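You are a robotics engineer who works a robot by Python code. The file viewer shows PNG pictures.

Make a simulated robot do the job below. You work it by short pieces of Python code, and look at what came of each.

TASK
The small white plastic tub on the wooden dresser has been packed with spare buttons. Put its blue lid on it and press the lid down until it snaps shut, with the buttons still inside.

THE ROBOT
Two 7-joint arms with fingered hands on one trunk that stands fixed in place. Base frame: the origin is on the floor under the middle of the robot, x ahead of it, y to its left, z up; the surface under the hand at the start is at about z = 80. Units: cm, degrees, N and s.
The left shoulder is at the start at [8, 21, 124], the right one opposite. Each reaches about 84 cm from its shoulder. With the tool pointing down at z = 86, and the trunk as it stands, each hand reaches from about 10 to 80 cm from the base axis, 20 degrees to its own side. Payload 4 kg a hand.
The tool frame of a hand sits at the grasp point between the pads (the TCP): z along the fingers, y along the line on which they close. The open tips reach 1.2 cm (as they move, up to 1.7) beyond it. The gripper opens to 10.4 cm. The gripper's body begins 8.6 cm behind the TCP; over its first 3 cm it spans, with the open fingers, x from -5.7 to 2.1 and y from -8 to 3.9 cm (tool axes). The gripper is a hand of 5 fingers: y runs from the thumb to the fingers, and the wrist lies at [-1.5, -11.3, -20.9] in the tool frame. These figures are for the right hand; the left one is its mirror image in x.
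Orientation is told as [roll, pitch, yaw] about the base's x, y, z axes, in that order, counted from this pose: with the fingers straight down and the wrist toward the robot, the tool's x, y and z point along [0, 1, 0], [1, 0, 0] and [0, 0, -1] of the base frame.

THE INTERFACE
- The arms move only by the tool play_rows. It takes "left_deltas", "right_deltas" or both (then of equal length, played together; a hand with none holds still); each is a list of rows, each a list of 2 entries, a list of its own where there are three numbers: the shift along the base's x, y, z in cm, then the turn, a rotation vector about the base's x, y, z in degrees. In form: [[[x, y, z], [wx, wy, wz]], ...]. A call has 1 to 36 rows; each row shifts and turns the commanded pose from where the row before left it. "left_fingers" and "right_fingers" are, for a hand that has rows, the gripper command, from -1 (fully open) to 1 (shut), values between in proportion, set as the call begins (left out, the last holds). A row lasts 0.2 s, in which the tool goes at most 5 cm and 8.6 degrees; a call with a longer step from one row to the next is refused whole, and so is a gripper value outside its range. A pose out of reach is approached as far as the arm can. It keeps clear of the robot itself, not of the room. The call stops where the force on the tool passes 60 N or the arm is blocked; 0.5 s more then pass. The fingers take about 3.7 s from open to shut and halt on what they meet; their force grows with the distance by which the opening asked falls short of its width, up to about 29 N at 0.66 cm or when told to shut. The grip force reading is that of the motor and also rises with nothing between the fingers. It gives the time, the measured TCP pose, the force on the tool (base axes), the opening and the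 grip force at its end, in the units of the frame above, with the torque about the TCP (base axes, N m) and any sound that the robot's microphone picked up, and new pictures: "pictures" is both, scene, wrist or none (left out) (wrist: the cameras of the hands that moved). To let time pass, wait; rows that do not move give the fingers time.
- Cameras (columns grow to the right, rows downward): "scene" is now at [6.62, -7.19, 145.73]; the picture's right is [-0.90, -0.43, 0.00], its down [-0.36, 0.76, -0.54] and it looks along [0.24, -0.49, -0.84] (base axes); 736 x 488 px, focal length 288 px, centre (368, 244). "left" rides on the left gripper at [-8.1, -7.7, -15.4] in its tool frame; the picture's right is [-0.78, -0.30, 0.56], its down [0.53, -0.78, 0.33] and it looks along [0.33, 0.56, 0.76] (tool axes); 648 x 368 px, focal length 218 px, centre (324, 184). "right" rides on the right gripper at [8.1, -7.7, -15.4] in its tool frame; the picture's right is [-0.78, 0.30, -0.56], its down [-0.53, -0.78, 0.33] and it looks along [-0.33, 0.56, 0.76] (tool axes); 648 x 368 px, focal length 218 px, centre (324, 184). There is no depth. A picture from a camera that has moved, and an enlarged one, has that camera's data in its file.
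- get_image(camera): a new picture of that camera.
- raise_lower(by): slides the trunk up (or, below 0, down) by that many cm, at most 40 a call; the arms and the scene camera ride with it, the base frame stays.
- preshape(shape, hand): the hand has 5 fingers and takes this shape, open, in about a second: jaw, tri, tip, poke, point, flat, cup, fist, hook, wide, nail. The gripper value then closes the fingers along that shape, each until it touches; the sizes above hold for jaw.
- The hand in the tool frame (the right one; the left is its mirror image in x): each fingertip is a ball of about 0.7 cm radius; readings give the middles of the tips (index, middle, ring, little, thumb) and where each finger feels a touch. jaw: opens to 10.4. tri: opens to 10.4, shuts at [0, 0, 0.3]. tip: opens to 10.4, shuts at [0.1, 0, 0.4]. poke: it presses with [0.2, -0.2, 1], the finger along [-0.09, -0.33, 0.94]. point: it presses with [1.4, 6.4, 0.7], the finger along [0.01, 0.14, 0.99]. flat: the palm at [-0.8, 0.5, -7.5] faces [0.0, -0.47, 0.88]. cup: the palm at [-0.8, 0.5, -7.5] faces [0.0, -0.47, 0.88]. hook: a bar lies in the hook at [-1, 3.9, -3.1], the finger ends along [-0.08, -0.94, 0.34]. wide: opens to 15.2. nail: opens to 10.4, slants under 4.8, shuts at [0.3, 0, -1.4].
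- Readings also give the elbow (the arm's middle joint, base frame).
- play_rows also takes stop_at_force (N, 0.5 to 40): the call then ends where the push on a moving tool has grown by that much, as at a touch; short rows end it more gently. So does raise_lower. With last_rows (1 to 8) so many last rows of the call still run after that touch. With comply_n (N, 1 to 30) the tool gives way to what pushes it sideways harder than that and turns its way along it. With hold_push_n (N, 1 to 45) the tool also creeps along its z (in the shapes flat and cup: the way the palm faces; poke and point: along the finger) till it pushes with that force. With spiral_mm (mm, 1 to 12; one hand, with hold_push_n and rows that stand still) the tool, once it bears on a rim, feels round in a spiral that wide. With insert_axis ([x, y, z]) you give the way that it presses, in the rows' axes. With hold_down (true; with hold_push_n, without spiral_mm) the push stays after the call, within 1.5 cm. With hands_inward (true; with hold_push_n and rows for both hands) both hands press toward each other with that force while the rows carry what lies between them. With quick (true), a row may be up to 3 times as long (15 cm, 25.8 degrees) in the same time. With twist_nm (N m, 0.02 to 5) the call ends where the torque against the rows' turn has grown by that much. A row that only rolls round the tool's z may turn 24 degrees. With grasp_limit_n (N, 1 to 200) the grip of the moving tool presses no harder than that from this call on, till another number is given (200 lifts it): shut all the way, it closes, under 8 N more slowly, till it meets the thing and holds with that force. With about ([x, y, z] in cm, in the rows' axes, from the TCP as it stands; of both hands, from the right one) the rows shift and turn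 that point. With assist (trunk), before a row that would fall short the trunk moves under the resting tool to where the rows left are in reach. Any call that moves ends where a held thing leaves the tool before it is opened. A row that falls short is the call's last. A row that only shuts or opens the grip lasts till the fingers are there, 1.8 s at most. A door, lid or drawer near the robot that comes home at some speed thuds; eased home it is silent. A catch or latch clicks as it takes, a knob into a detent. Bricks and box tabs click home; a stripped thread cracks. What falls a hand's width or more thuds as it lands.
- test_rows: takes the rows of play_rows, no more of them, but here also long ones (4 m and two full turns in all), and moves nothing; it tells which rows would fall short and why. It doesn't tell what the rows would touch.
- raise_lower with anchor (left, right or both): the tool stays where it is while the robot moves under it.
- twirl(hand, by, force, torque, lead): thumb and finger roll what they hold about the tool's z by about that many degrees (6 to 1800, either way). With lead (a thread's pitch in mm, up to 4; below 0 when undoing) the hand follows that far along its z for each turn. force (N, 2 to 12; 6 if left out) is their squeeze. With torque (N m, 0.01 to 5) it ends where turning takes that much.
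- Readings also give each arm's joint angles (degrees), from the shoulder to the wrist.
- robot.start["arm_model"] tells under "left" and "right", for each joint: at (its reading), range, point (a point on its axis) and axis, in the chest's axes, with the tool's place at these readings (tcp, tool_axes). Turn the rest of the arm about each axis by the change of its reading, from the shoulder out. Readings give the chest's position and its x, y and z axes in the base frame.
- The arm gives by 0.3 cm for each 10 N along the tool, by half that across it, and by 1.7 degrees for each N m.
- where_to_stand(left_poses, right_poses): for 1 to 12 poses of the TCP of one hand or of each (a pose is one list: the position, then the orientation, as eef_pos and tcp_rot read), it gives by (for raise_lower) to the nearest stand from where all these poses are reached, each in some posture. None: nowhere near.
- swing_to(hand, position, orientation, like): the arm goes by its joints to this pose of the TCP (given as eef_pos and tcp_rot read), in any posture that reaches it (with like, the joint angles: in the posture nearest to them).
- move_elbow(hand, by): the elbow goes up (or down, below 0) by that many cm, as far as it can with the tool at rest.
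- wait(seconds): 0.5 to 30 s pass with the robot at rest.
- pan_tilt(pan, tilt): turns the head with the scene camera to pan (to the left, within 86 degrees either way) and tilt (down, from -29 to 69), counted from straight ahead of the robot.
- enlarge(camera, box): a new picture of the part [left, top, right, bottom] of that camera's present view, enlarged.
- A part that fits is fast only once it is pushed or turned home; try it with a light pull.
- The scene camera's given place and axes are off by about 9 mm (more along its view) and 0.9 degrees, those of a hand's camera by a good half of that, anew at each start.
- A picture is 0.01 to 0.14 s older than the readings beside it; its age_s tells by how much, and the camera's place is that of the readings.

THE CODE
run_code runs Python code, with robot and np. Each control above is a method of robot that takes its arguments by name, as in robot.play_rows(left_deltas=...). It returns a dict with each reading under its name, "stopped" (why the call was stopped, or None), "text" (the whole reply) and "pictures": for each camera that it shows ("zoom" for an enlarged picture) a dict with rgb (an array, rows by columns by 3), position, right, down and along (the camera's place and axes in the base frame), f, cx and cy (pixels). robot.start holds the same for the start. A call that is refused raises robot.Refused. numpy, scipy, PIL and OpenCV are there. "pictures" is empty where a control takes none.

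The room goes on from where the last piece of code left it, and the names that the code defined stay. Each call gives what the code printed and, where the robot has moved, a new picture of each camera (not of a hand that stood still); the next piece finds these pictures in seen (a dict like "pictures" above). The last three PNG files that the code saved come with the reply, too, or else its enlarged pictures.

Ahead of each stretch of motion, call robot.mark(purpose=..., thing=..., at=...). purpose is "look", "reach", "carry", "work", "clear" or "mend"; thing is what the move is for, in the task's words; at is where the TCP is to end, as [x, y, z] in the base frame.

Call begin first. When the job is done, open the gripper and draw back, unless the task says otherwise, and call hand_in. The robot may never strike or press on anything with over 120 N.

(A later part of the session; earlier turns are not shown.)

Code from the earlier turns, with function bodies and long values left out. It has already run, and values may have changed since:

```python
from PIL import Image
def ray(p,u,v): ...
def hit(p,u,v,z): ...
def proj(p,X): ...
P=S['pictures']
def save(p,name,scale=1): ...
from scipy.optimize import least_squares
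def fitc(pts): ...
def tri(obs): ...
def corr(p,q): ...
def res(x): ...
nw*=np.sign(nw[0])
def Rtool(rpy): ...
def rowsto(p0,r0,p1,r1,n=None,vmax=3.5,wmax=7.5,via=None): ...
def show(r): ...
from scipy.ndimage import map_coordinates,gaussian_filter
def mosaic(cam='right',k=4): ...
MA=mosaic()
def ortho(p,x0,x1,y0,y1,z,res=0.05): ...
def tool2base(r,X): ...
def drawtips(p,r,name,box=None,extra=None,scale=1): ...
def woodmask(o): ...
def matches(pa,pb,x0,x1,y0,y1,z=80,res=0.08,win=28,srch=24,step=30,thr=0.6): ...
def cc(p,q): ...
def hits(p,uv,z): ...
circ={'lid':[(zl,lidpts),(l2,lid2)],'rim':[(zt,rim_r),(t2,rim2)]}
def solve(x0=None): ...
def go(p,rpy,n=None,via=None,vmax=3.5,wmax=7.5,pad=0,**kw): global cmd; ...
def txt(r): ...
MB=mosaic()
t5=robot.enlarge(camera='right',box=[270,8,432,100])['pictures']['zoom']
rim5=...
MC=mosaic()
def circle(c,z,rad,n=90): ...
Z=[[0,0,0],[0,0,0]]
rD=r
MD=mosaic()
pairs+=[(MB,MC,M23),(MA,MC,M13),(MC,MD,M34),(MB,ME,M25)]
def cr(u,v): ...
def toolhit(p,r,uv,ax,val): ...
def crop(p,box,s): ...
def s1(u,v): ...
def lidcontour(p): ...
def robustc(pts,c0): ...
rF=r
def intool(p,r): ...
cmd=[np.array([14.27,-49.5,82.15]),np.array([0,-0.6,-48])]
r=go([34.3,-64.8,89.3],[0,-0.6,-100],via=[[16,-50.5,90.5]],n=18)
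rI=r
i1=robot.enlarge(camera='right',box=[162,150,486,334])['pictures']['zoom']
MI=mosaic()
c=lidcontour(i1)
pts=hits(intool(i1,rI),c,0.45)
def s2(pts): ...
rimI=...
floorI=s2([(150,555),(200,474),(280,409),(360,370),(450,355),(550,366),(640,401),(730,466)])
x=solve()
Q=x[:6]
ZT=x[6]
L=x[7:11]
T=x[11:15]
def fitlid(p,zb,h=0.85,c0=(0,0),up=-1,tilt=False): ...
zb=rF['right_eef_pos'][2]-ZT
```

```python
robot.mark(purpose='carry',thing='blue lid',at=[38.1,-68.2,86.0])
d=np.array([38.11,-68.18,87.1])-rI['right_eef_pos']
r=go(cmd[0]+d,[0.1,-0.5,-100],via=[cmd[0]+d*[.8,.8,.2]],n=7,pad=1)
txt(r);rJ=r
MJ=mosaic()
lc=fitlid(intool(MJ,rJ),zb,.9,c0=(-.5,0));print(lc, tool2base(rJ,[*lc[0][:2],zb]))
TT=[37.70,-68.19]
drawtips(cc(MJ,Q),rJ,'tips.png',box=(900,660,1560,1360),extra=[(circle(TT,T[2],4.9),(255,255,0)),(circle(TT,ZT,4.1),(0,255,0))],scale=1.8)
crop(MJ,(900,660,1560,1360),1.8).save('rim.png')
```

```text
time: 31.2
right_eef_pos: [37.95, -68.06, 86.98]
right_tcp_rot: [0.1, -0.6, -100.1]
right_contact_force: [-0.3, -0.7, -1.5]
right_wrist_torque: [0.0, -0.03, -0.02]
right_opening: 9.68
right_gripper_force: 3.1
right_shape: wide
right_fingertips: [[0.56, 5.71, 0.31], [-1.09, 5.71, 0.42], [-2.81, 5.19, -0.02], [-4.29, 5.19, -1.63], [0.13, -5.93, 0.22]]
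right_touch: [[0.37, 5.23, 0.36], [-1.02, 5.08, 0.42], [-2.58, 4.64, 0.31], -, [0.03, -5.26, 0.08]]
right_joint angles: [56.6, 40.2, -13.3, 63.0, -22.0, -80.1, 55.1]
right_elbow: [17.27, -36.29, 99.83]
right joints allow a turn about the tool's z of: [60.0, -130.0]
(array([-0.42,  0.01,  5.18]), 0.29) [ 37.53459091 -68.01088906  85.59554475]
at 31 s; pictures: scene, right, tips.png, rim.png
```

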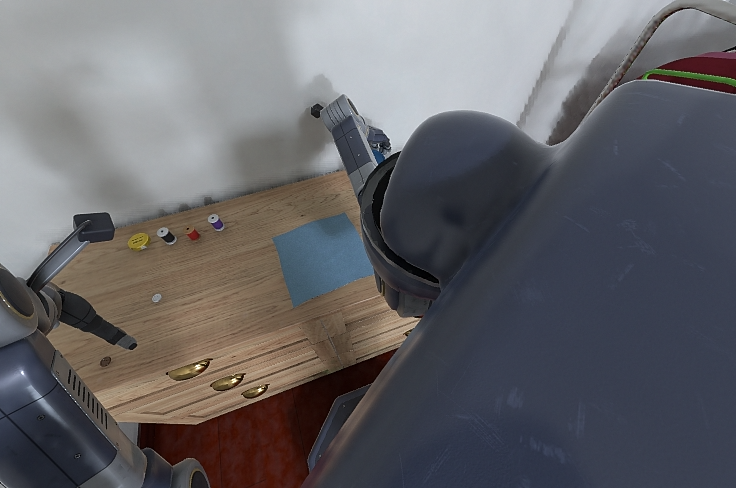

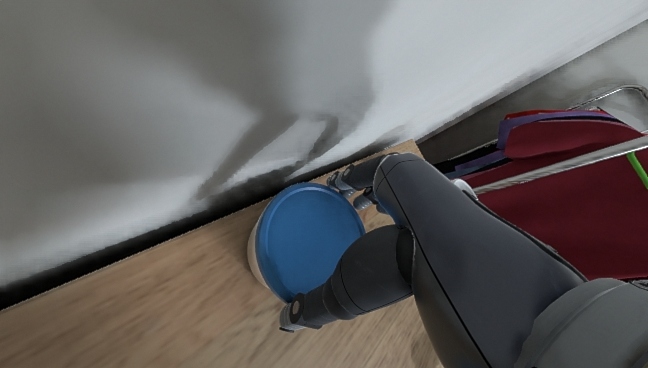

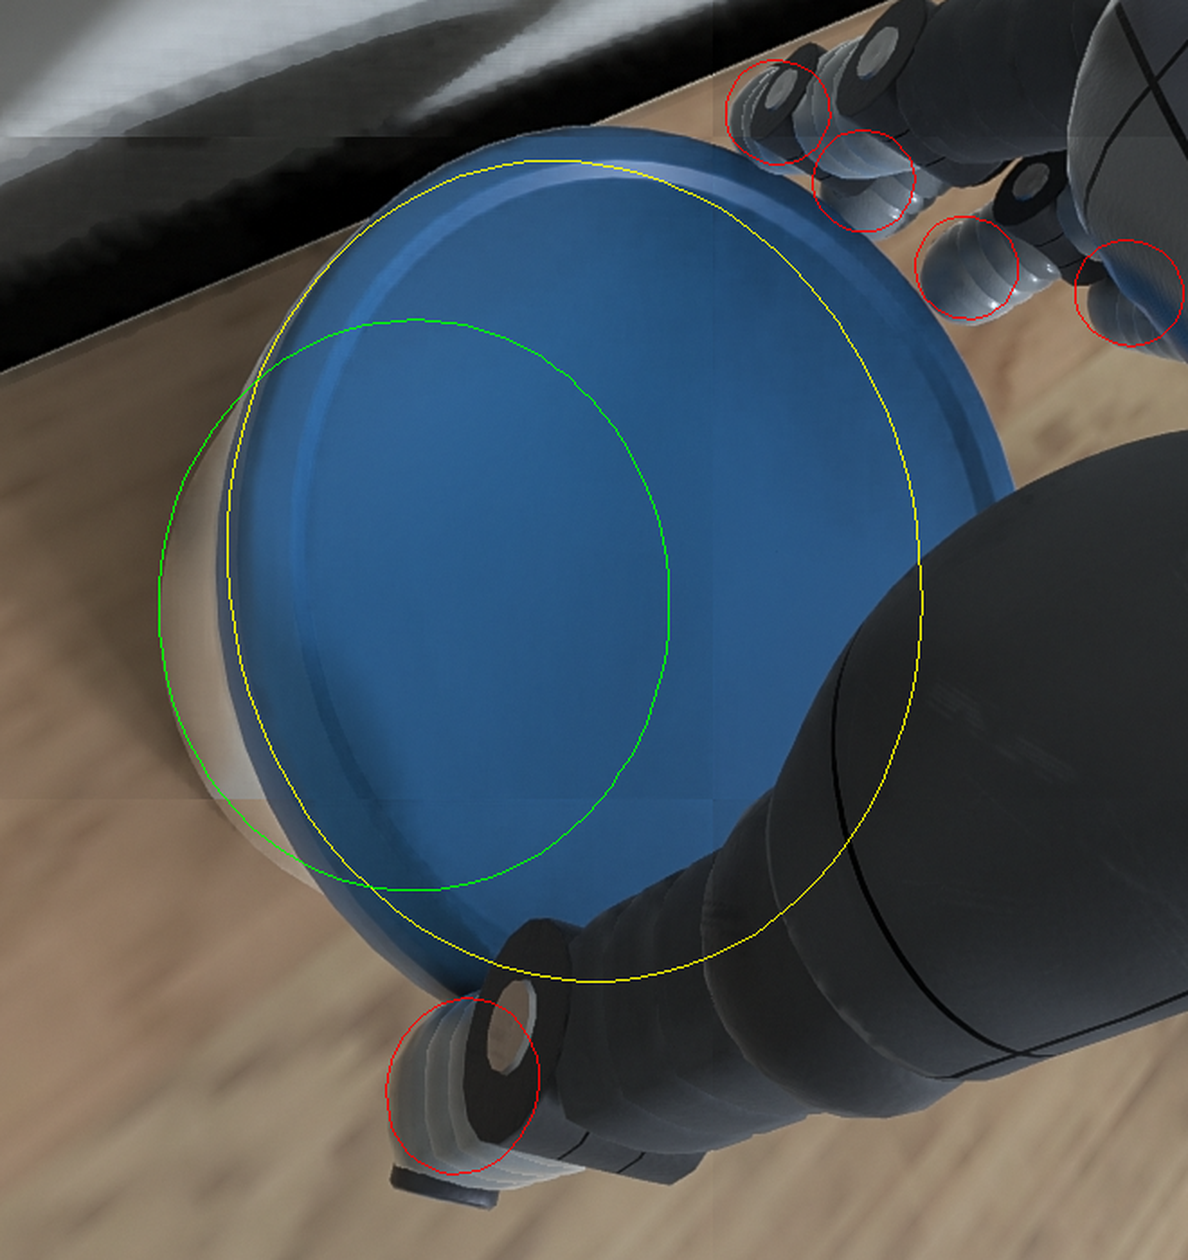

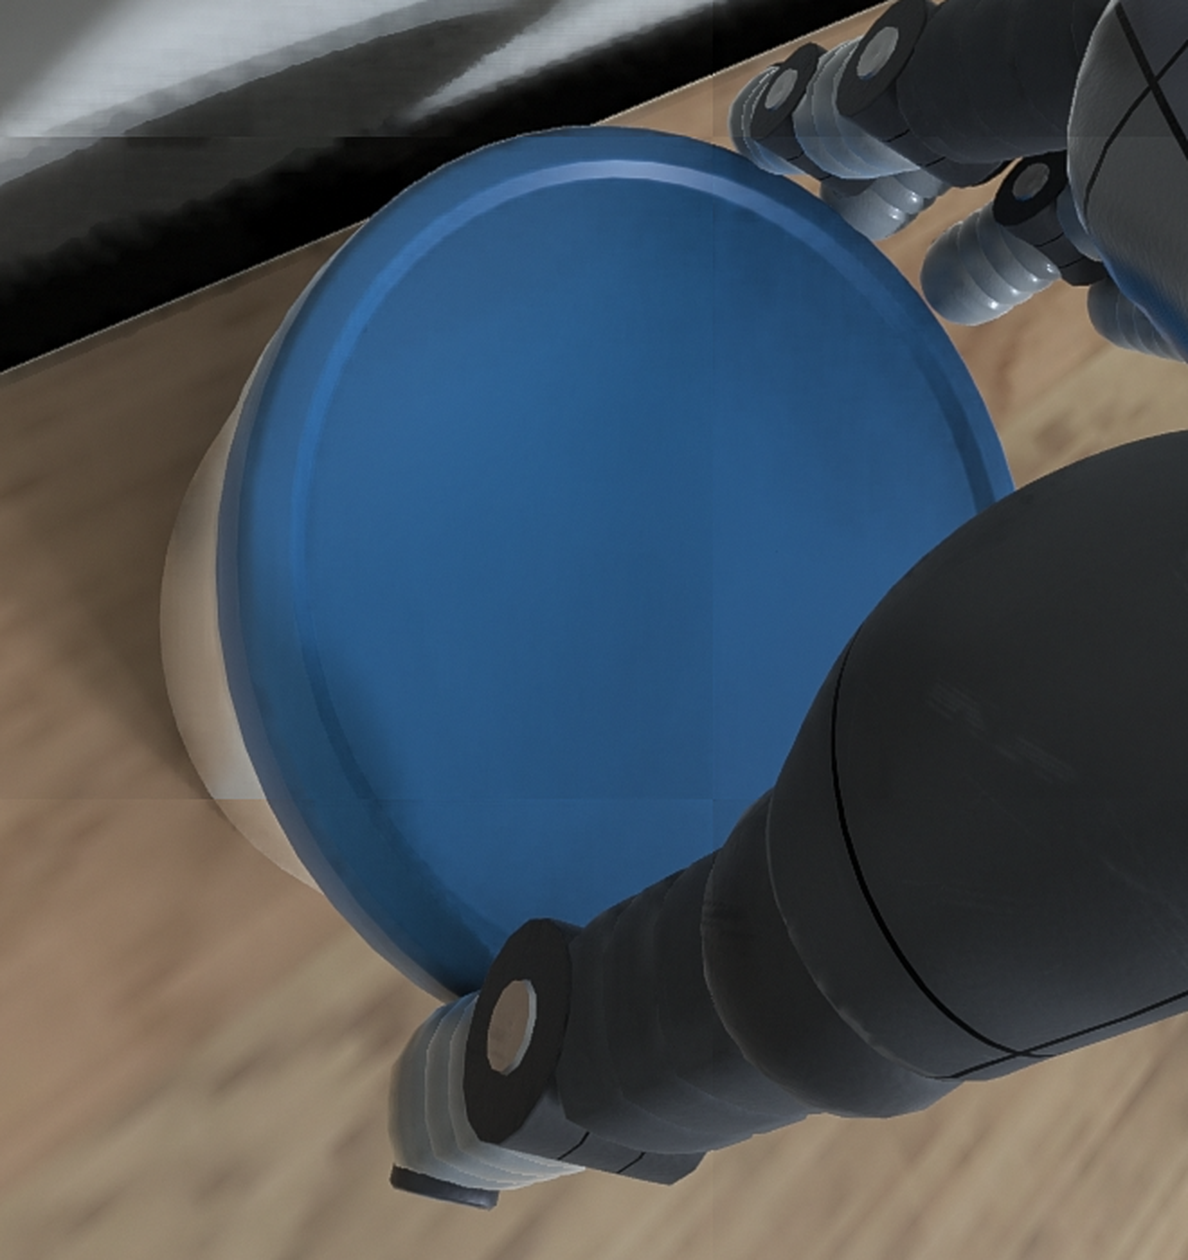

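```python
def edgepts(p,model,span=10,chan=None):
    a=gaussian_filter(p['rgb'].astype(float),(1,1,0));uv=proj(p,model)
    t=np.gradient(uv,axis=0);n=np.c_[t[:,1],-t[:,0]];n/=np.linalg.norm(n,axis=1)[:,None]
    if ((uv-uv.mean(0))*n).sum()<0:n=-n
    s=np.arange(-span,span+.01,.25);g=a[...,2]-a[...,0];out=[]
    for u,m in zip(uv,n):
        q=u+np.outer(s,m);v=map_coordinates(g,[q[:,1]-.5,q[:,0]-.5],order=1);dv=-np.gradient(v);k=dv.argmax()
        out.append([*q[k],dv[k]])
    return np.array(out)
def lidfit2(p,c0,zb,h=.85,up=-1,fixr=None,free=False,mask=None):
    pts=np.vstack([edgepts(p,circle(c0,z,5.15,240),span=7) for z in (zb,zb+up*h)]);pts=pts[pts[:,2]>1.2][:,:2]
    def dist(t,pts):
        d=np.array(p['along'])+np.outer((pts[:,0]-p['cx'])/p['f'],p['right'])+np.outer((pts[:,1]-p['cy'])/p['f'],p['down']);o=p['position']
        nn=np.array([t[3],t[4],1.]) if free else np.array([0,0,1.]);nn=nn/np.linalg.norm(nn);rr=[]
        for hh in (0,up*h):
            c=np.array([t[0],t[1],zb+(t[5] if free else 0)])+nn*hh;X=o+d*(((c-o)@nn)/(d@nn))[:,None];rr.append(np.linalg.norm(X-c,axis=1))
        return np.minimum(*rr)-(fixr or t[2])
    f=least_squares(dist,[*c0,5.15,0,0,0],args=(pts,),loss='cauchy',f_scale=0.03)
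    k=abs(f.fun)<.06;f=least_squares(dist,f.x,args=(pts[k],),loss='cauchy',f_scale=0.015)
    o=f.x.copy();o[3:5]=np.degrees(o[3:5]);return o.round(2),int(k.sum()),round(float(np.median(abs(f.fun))),4)
for h in (.7,.8,.9,1.0,1.1):
    print(h,[lidfit2(cc(p,Q),L[:2],ZT,h,up=1) for p in (MB,MC)])
for h in (.85,.95):
  for nm,p,rr in(('D',MD,rD),('I',MI,rI),('J',MJ,rJ)):
    print(h,nm,lidfit2(intool(p,rr),(-.4,0),zb,h),lidfit2(intool(p,rr),(-.4,0),zb,h,fixr=5.17,free=True))
bJ=np.array([(240,398),(200,460),(172,540),(161,620),(172,710),(205,790),(260,850),(318,888)])/1.8+[900,660]
for c in ((37.70,-68.19),(37.66,-68.14)): print(np.hypot(*(hits(cc(MJ,Q),bJ,ZT+.15)[:,:2]-c).T).round(2))
M=matches(cc(MI,Q),cc(MJ,Q),15,60,-85,-40,z=ZT,srch=12);print(len(M),np.median([m[3] for m in M],0).round(2))
```

```text
0.7 [(array([ 15.1 , -50.8 ,   5.26,   0.  ,   0.  ,   0.  ]), 272, 0.0063), (array([ 15.25, -50.78,   5.23,   0.  ,   0.  ,   0.  ]), 113, 0.0087)]
0.8 [(array([ 15.1 , -50.78,   5.24,   0.  ,   0.  ,   0.  ]), 323, 0.008), (array([ 15.25, -50.77,   5.22,   0.  ,   0.  ,   0.  ]), 139, 0.0119)]
0.9 [(array([ 15.1 , -50.75,   5.22,   0.  ,   0.  ,   0.  ]), 321, 0.0083), (array([ 15.24, -50.75,   5.2 ,   0.  ,   0.  ,   0.  ]), 172, 0.0102)]
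1.0 [(array([ 15.1 , -50.7 ,   5.18,   0.  ,   0.  ,   0.  ]), 299, 0.0105), (array([ 15.29, -50.7 ,   5.15,   0.  ,   0.  ,   0.  ]), 171, 0.0077)]
1.1 [(array([ 15.11, -50.65,   5.15,   0.  ,   0.  ,   0.  ]), 292, 0.0151), (array([ 15.33, -50.64,   5.09,   0.  ,   0.  ,   0.  ]), 160, 0.0138)]
0.85 D (array([-0.48, -0.17,  5.24,  0.  ,  0.  ,  0.  ]), 137, 0.0075) (array([-3.600e-01, -4.500e-01, -3.272e+03,  2.040e+00, -5.700e+00,
       -8.300e-01]), 166, 0.0121)
0.85 I (array([-0.39,  0.03,  5.16,  0.  ,  0.  ,  0.  ]), 156, 0.0101) (array([-3.800e-01, -2.000e-02,  4.714e+01, -1.600e+00, -1.620e+00,
       -1.700e-01]), 175, 0.0049)
0.85 J (array([-0.3 , -0.11,  5.13,  0.  ,  0.  ,  0.  ]), 134, 0.0072) (array([-0.35, -0.14, 10.05, -3.78, -1.82, -0.21]), 168, 0.0047)
0.95 D (array([-0.41, -0.19,  5.17,  0.  ,  0.  ,  0.  ]), 142, 0.0093) (array([-4.50000e-01, -9.00000e-02, -1.30617e+03, -1.60000e+00,
       -4.40000e-01,  1.30000e-01]), 153, 0.0085)
0.95 I (array([-0.34,  0.01,  5.12,  0.  ,  0.  ,  0.  ]), 154, 0.0135) (array([-3.900e-01, -2.000e-02, -5.403e+01, -1.380e+00, -2.240e+00,
       -1.100e-01]), 171, 0.0062)
0.95 J (array([-0.29, -0.12,  5.12,  0.  ,  0.  ,  0.  ]), 131, 0.0084) (array([-0.36, -0.14, -5.49, -3.65, -2.36, -0.15]), 168, 0.0064)
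[4.11 4.06 4.06 4.12 4.19 4.27 4.28 4.31]
[4.16 4.11 4.09 4.14 4.19 4.26 4.25 4.27]
2 [-0.02  0.24  0.  ]
at 31 s; pictures: none, as the robot has not moved
```

```python
bI=s2([(106,700),(118,800),(150,880),(200,945),(270,1005),(350,1046)])
def coned(p,uv,c,rb,rt):
    zs_=np.linspace(0,1,30)
    return np.min([np.hypot(*(hits(p,uv,ZT+.1+s*4.3)[:,:2]-c).T)-(rb+s*(rt-rb)) for s in zs_],0)
sil5=np.array([(380,410),(397,480),(450,560),(530,632),(610,671),(680,661),(750,612),(812,570),(410,300),(445,226)])/2
f=least_squares(lambda t:coned(cc(t5,Q),sil5,t[:2],t[2],t[3]),[37.7,-68.2,4.1,4.85]);print(f.x.round(2),f.fun.round(2),fitc(hits(cc(t5,Q),rim5,T[2])))
rb,rt=f.x[2:]
print(coned(cc(MI,Q),bI,[37.69,-68.19],rb,rt).round(2))
for dr in (0,.05,.1):
    f=least_squares(lambda t:coned(cc(MJ,Q),bJ,t,rb+dr,rt+dr),[37.7,-68.2]);g=least_squares(lambda t:coned(cc(MI,Q),bI,t,rb+dr,rt+dr),[37.7,-68.2]);print(dr,f.x.round(2),f.fun.round(2),g.x.round(2))
M=matches(cc(MI,Q),cc(MJ,Q),25,60,-75,-45,z=ZT,res=0.04,srch=14,win=36,step=40);print(len(M),[m[3][:2].round(2).tolist() for m in M][:20])
```

```text
[ 37.84 -68.35   4.16   4.86] [-0.04  0.06  0.01 -0.04 -0.    0.01 -0.    0.01  0.02 -0.02] (array([ 37.74, -68.18,   4.86]), 0.023)
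[-0.05 -0.02 -0.01 -0.02 -0.02 -0.02]
0 [ 37.6  -68.03] [ 0.01  0.02 -0.04 -0.02  0.    0.04  0.   -0.02] [ 37.66 -68.2 ]
0.05 [ 37.55 -68.06] [ 0.    0.01 -0.03 -0.01  0.01  0.04 -0.   -0.03] [ 37.63 -68.24]
0.1 [ 37.5  -68.09] [-0.    0.01 -0.03 -0.01  0.02  0.04 -0.   -0.04] [ 37.6  -68.29]
23 [[-0.22, 0.03], [-0.16, 0.06], [-0.13, 0.09], [-0.05, 0.17], [-0.05, 0.17], [-0.01, 0.2], [0.0, 0.27], [-0.04, 0.23], [-0.03, 0.23], [-0.05, 0.21], [-0.01, 0.25], [0.01, 0.23], [-0.02, 0.22], [0.02, 0.18], [-0.03, 0.22], [-0.04, 0.21], [-0.04, 0.2], [-0.03, 0.19], [0.0, 0.2], [-0.04, 0.21]]
at 31 s; pictures: none, as the robot has not moved
```

```python
rows=[[[0.05,-0.09,-0.15],[0,0,0]]]+[[[0,0,-0.2],[0,0,0]]]*2+[[[0,0,-0.12],[0,0,0]]]*9
r=robot.play_rows(right_deltas=rows,stop_at_force=2.5)
txt(r);rK=r
MK=mosaic()
print(lidfit2(intool(MK,rK),(-.4,0),zb,.9),lidfit2(intool(MK,rK),(-.4,0),zb,.9,fixr=5.17,free=True))
crop(MK,(900,660,1560,1360),1.8).save('rim.png')
```

```text
time: 34.2
right_eef_pos: [38.13, -68.14, 85.87]
right_tcp_rot: [0.1, -0.8, -100.0]
right_contact_force: [-0.5, 0.3, 2.1]
right_wrist_torque: [-0.04, 0.02, 0.01]
right_opening: 9.65
right_gripper_force: 3.3
right_shape: wide
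right_fingertips: [[0.63, 5.85, 0.32], [-1.09, 5.84, 0.28], [-2.81, 5.19, -0.02], [-4.29, 5.19, -1.63], [0.02, -5.73, 0.18]]
right_touch: [[0.46, 5.26, 0.16], [-1.05, 5.19, 0.29], [-2.54, 4.8, 0.16], -, [-0.09, -5.12, 0.06]]
right_joint angles: [56.4, 39.8, -13.3, 61.1, -22.5, -78.1, 56.2]
right_elbow: [17.59, -35.98, 99.38]
right joints allow a turn about the tool's z of: [50.0, -120.0]
stopped in row 12 (right hand): the force on the tool changed by as much as was asked; the commanded pose now lies on the row's line, as far along as the tool got
(array([-0.4 ,  0.14,  5.16,  0.  ,  0.  ,  0.  ]), 180, 0.0183) (array([-0.36,  0.05, 37.56, -0.48, -2.38, -0.24]), 179, 0.0068)
at 34 s; pictures: scene, right, rim.png
```

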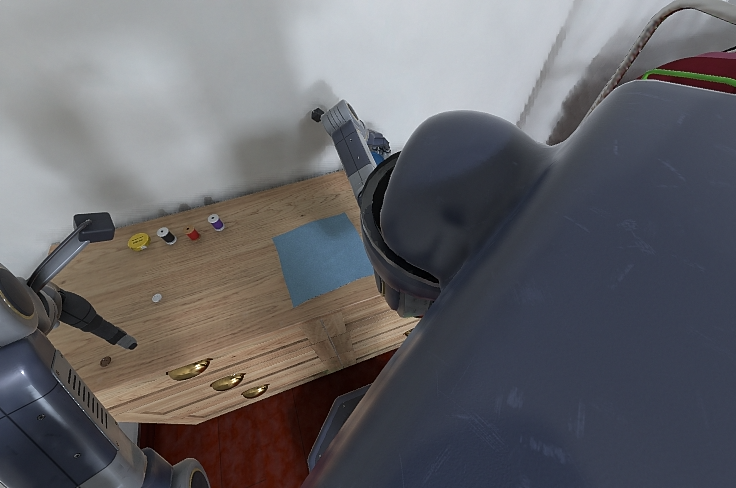

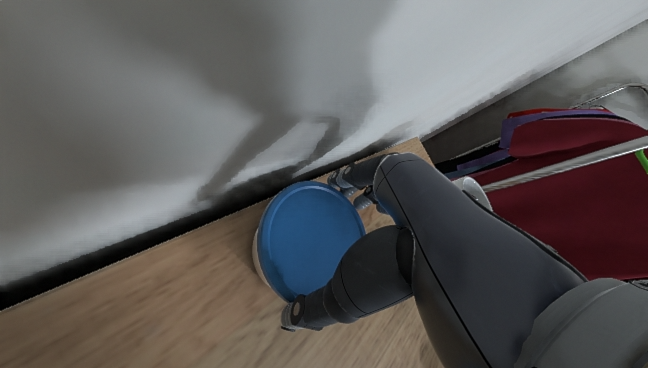

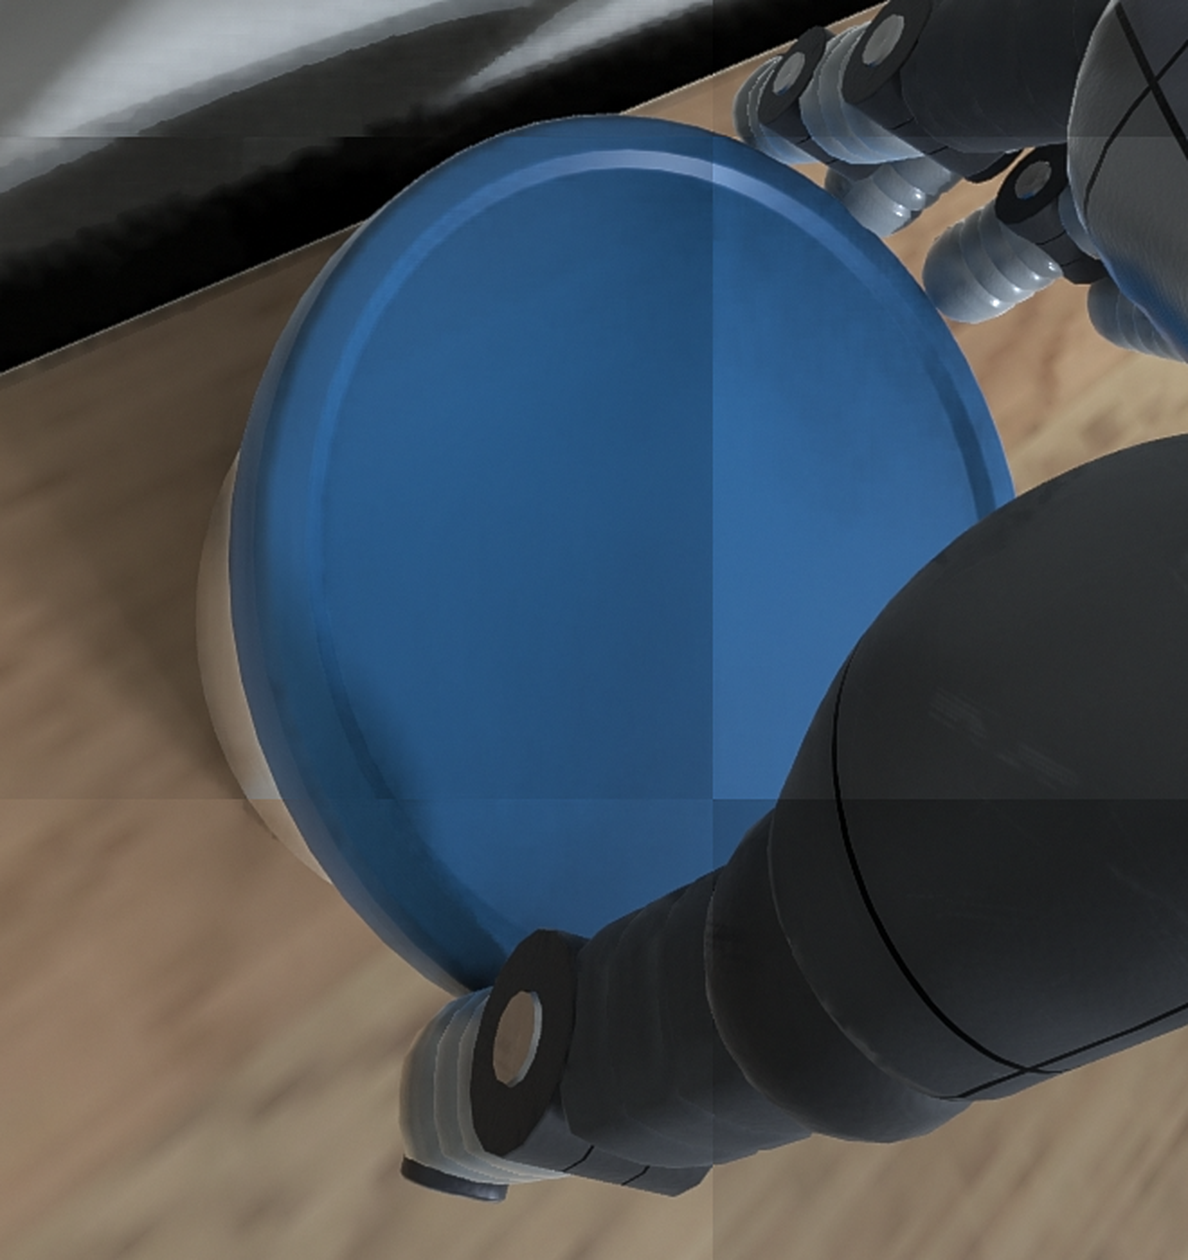

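```python
robot.mark(purpose='reach',thing='top of the blue lid',at=[37.9,-68.2,87.6])
rows=[Z,Z]+[[[0,0,d],[0,0,0]] for d in (0.3,0.7,0.8,0.4)]
r=robot.play_rows(right_deltas=rows,right_fingers=-0.52)
print(r['stopped'],r['right_eef_pos'],r['right_opening'],r.get('right_touch'))
if r['stopped'] is None and r['right_eef_pos'][2]>87.6:
    p=np.array(r['right_eef_pos'])
    rows=rowsto(p,r['right_tcp_rot'],[37.88,-68.2,87.8],[0,-0.3,-100],n=8)
    r=robot.play_rows(right_deltas=rows,right_fingers=0.41,grasp_limit_n=200)
txt(r);rL=r
ML=mosaic()
crop(ML,(860,660,1560,1400),1.7).save('rim.png')
```

```text
None [38.11, -68.14, 88.13] 11.31 None
time: 40.2
right_eef_pos: [37.78, -68.36, 87.74]
right_tcp_rot: [0.0, 0.1, -99.6]
right_contact_force: [-0.3, -0.7, 0.2]
right_wrist_torque: [0.01, -0.03, 0.0]
right_opening: 4.52
right_gripper_force: 0.1
right_shape: wide
right_fingertips: [[0.48, 2.84, 0.36], [-1.06, 2.88, 0.39], [-2.76, 3.1, 0.0], [-4.24, 3.27, -1.19], [0.0, -2.99, 0.3]]
right_joint angles: [56.8, 40.8, -12.5, 63.3, -21.2, -80.8, 53.2]
right_elbow: [17.66, -36.48, 99.89]
right joints allow a turn about the tool's z of: [60.0, -130.0]
at 40 s; pictures: scene, right, rim.png
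```

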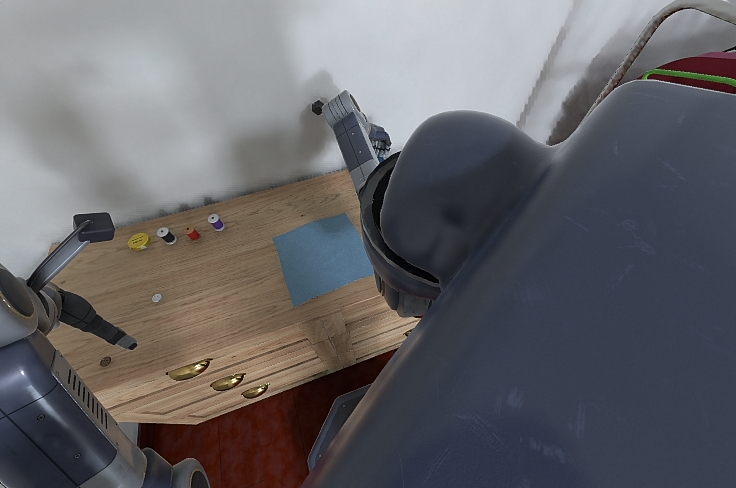

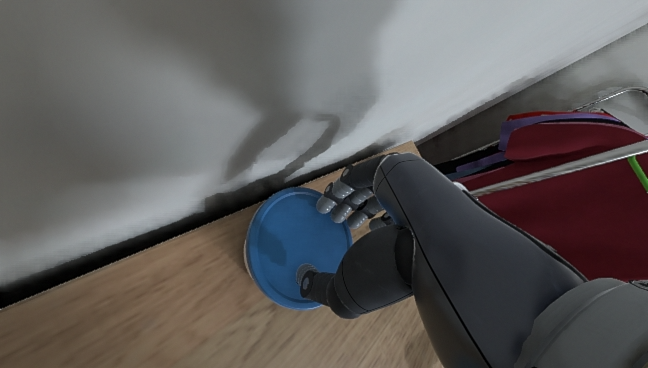

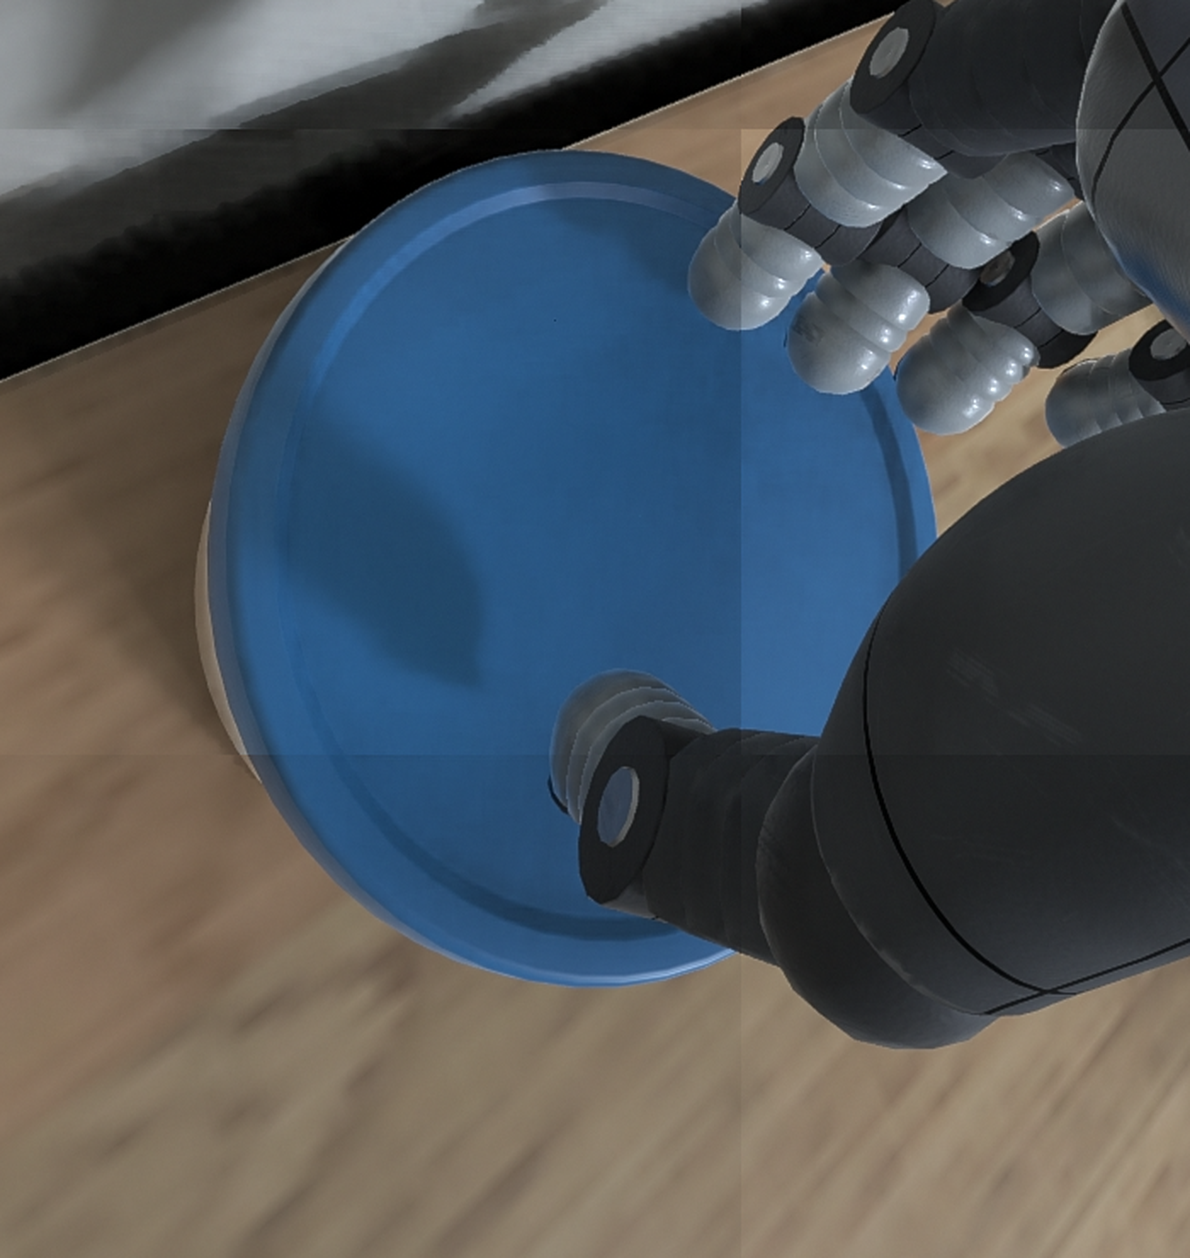

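```python
np.set_printoptions(suppress=True)
print('table ref',lidfit2(cc(MB,Q),L[:2],ZT,.85,up=1,fixr=5.2,free=True),ZT)
print('on tub',lidfit2(cc(ML,Q),[37.7,-68.15],84.6,.85,up=1,fixr=5.2,free=True),lidfit2(cc(ML,Q),[37.7,-68.15],84.6,.85,up=1))
print('on tub K',lidfit2(cc(MK,Q),[37.7,-68.15],84.6,.85,up=1,fixr=5.2,free=True),lidfit2(cc(MK,Q),[37.7,-68.15],84.6,.85,up=1))
bL=np.array([(210,502),(198,560),(196,620),(210,690),(235,745),(258,778)])/1.7+[860,660]
print(least_squares(lambda t:coned(cc(ML,Q),bL,t,rb,rt),[37.7,-68.2]).x)
```

```text
table ref (array([ 15.11, -50.69,  58.13,  -0.01,  -0.32,   0.15]), 323, 0.0046) 79.7260950383034
on tub (array([  37.73,  -68.1 , 1019.83,    0.08,   -1.02,    0.08]), 211, 0.0053) (array([ 37.7 , -68.12,   5.21,   0.  ,   0.  ,   0.  ]), 211, 0.011)
on tub K (array([  37.72,  -68.17, 1020.3 ,    0.3 ,   -1.27,    0.06]), 165, 0.0063) (array([ 37.72, -68.2 ,   5.18,   0.  ,   0.  ,   0.  ]), 162, 0.0121)
[ 37.59608888 -68.11617474]
at 40 s; pictures: none, as the robot has not moved
```

```python
robot.mark(purpose='work',thing='blue lid',at=[37.85,-68.2,86.4])
rows=[[[0.04,0.08,-0.35],[0,0,0]]]*2+[[[0,0,-0.15],[0,0,0]]]*16
r=robot.play_rows(right_deltas=rows,stop_at_force=35)
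txt(r);rM=r
MM=mosaic()
print('on tub',lidfit2(cc(MM,Q),[37.7,-68.15],84.45,.85,up=1,fixr=5.2,free=True))
crop(MM,(860,660,1560,1400),1.7).save('rim.png')
```

```text
time: 43.9
right_eef_pos: [38.07, -68.13, 86.79]
right_tcp_rot: [1.0, -0.2, -99.4]
right_contact_force: [-2.8, 2.0, 30.8]
right_wrist_torque: [0.59, -0.06, 0.06]
right_opening: 4.66
right_gripper_force: 0.0
right_shape: wide
right_fingertips: [[0.65, 3.06, 0.38], [-1.09, 3.04, 0.37], [-2.76, 3.1, 0.0], [-4.24, 3.27, -1.19], [-0.07, -3.14, 0.26]]
right_touch: [[1.01, 3.08, 1.21], [-1.26, 2.85, 1.07], -, -, [0.18, -3.54, 1.2]]
right_joint angles: [56.4, 40.5, -12.1, 61.0, -21.4, -77.8, 54.5]
right_elbow: [17.53, -36.2, 99.76]
right joints allow a turn about the tool's z of: [50.0, -120.0]
heard: snap
on tub (array([ 37.76, -68.1 , 395.68,   0.08,  -0.67,   0.05]), 185, 0.0052)
at 44 s; pictures: scene, right, left, rim.png
```

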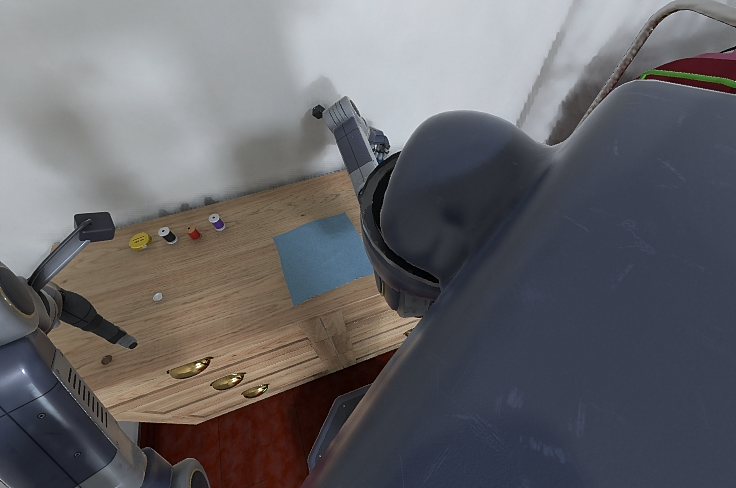

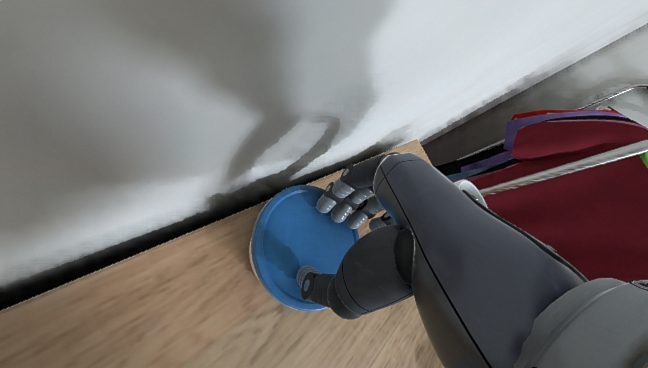

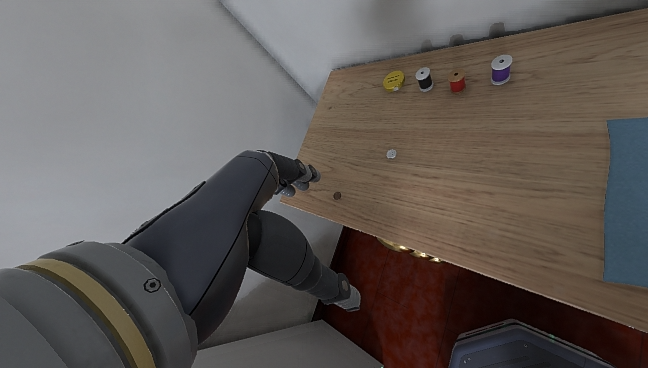

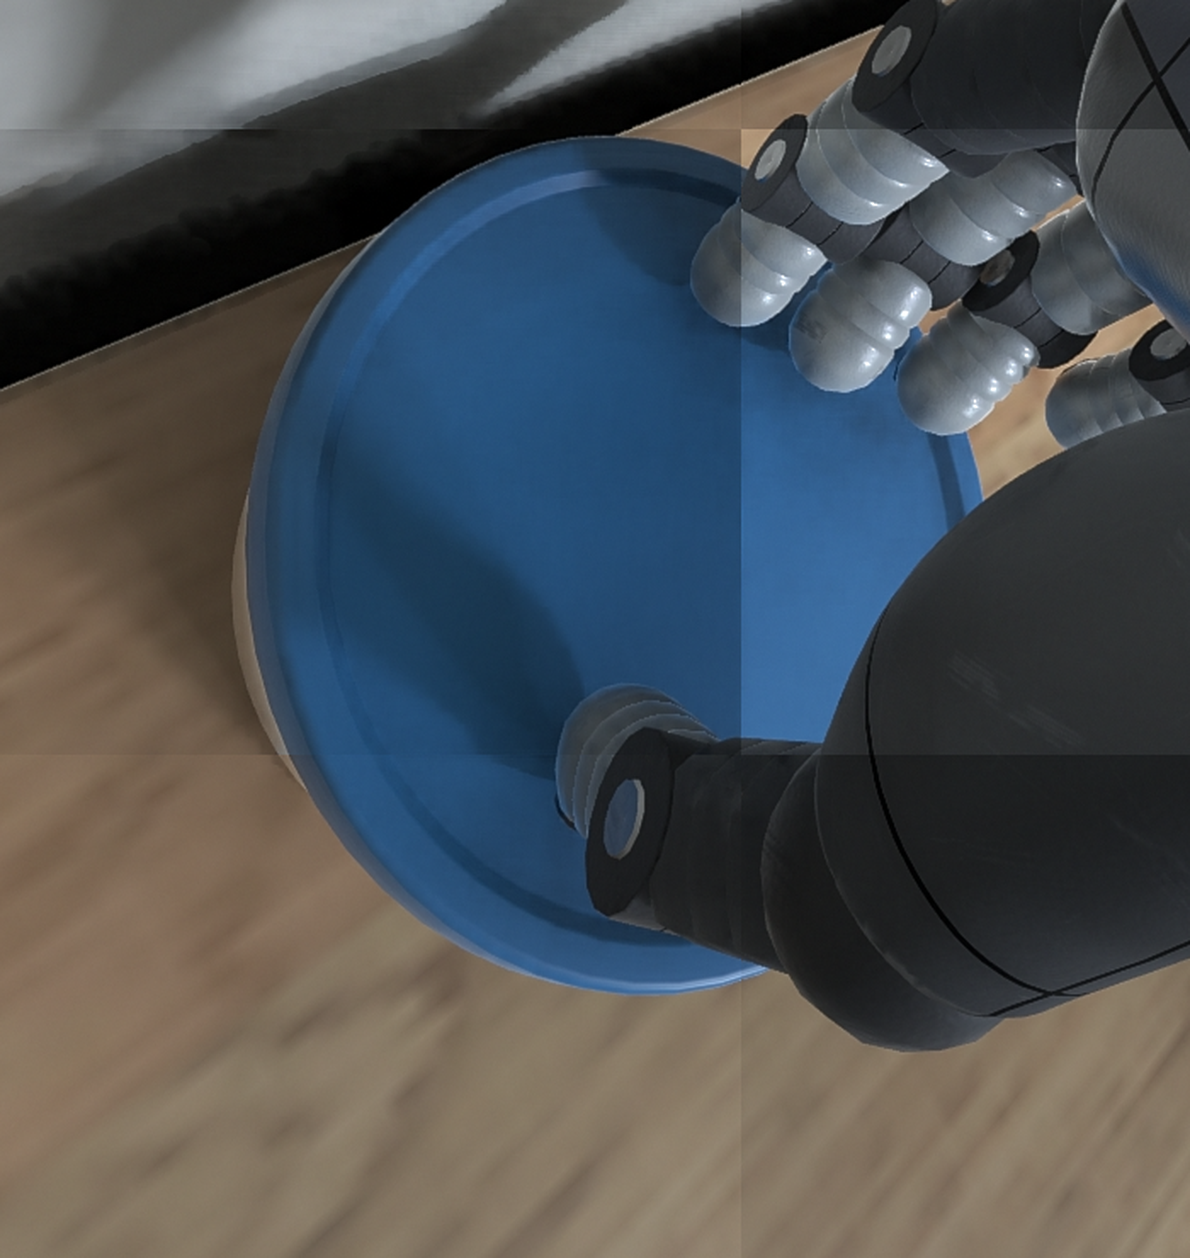

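```python
r=robot.play_rows(right_deltas=[[[0,0,-0.05],[0.8,-0.14,0]]]*3+[Z])
txt(r);rN=r
n1=robot.enlarge(camera='right',box=[162,150,486,334])['pictures']['zoom']
MN=mosaic()
print('on tub',lidfit2(cc(MN,Q),[37.7,-68.15],84.45,.85,up=1,fixr=5.2,free=True))
crop(MN,(860,660,1560,1400),1.2).save('rim.png')
```

```text
time: 45.2
right_eef_pos: [37.99, -68.3, 86.69]
right_tcp_rot: [0.9, 0.5, -100.0]
right_contact_force: [-3.0, 0.6, 31.8]
right_wrist_torque: [-0.33, 0.1, -0.03]
right_opening: 4.34
right_gripper_force: 0.1
right_shape: wide
right_fingertips: [[0.63, 2.86, 0.39], [-1.13, 2.88, 0.44], [-2.76, 3.1, 0.0], [-4.24, 3.27, -1.19], [0.28, -2.98, 0.29]]
right_touch: [[1.0, 2.97, 1.27], [-1.08, 2.71, 1.03], -, -, [0.48, -3.27, 1.2]]
right_joint angles: [56.3, 41.5, -11.7, 59.7, -21.0, -78.2, 54.6]
right_elbow: [17.9, -36.44, 100.3]
right joints allow a turn about the tool's z of: [50.0, -120.0]
on tub (array([   37.74,   -68.18, -1010.09,     0.03,    -0.94,     0.13]), 199, 0.0053)
at 45 s; pictures: scene, right, rim.png
```

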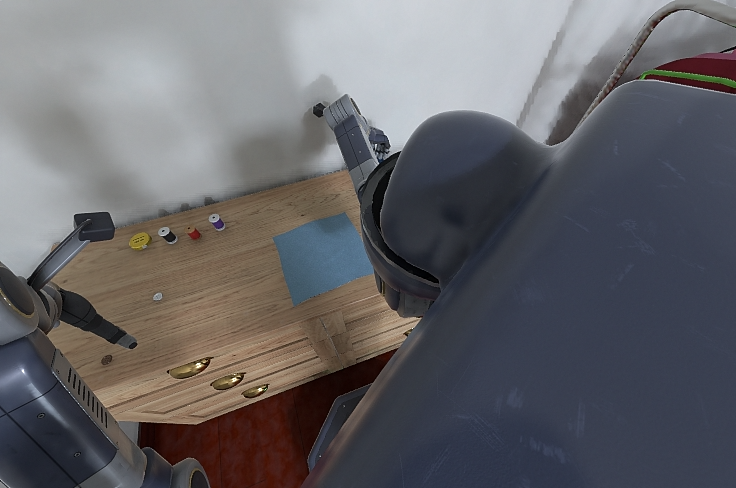

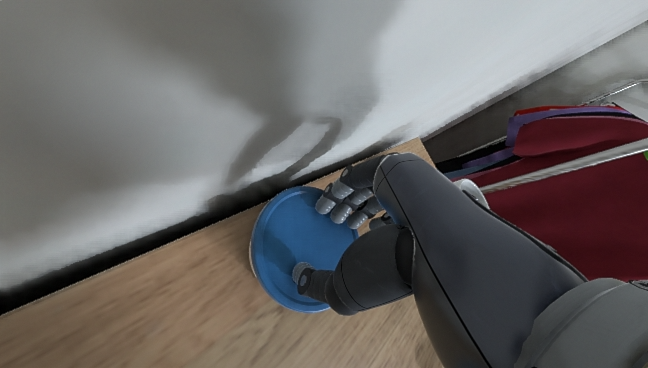

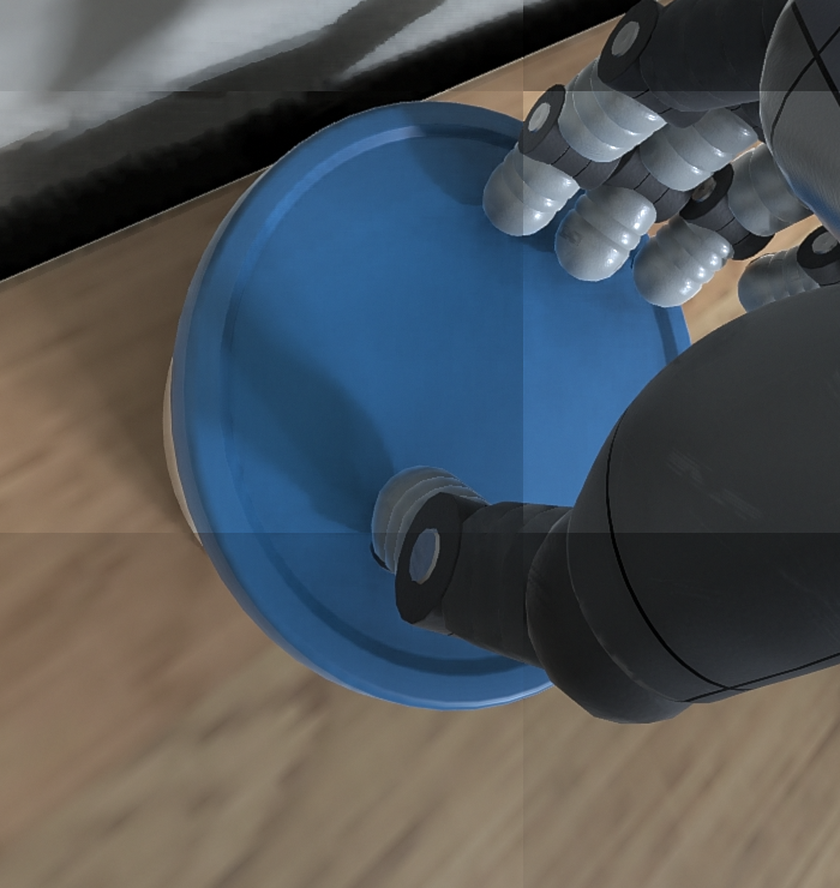

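```python
robot.mark(purpose='clear',thing='closed tub',at=[22,-52,97])
rows=[[[0,0,d],[-0.48,0.084,0]] for d in (0.4,0.7,0.9,0.9,0.6)]
r=robot.play_rows(right_deltas=rows)
txt(r);rO=r
MO=mosaic()
for nm,p in (('before',ML),('after',MO)):
    print(nm,lidfit2(cc(p,Q),[37.7,-68.15],84.5,.85,up=1,fixr=5.2,free=True))
Image.fromarray(np.hstack([np.asarray(crop(p,(900,660,1500,1340),1.2)) for p in (ML,MO)])).save('rim.png')
```

```text
time: 46.7
right_eef_pos: [37.88, -67.96, 87.92]
right_tcp_rot: [0.2, -0.1, -100.1]
right_contact_force: [0.2, -0.9, -0.4]
right_wrist_torque: [0.04, 0.01, -0.02]
right_opening: 4.5
right_gripper_force: 0.1
right_shape: wide
right_fingertips: [[0.61, 3.0, 0.47], [-1.12, 3.1, 0.45], [-2.76, 3.1, 0.0], [-4.24, 3.27, -1.19], [0.01, -2.96, 0.31]]
right_joint angles: [56.1, 40.8, -11.9, 63.9, -21.9, -81.5, 53.5]
right_elbow: [17.65, -36.21, 100.14]
right joints allow a turn about the tool's z of: [60.0, -130.0]
before (array([ 37.73, -68.1 , 553.42,   0.07,  -1.01,   0.18]), 210, 0.0053)
after (array([ 37.53, -68.29, 708.09,   0.01,  -0.84,  -0.03]), 264, 0.0059)
at 47 s; pictures: scene, right, left, rim.png
```

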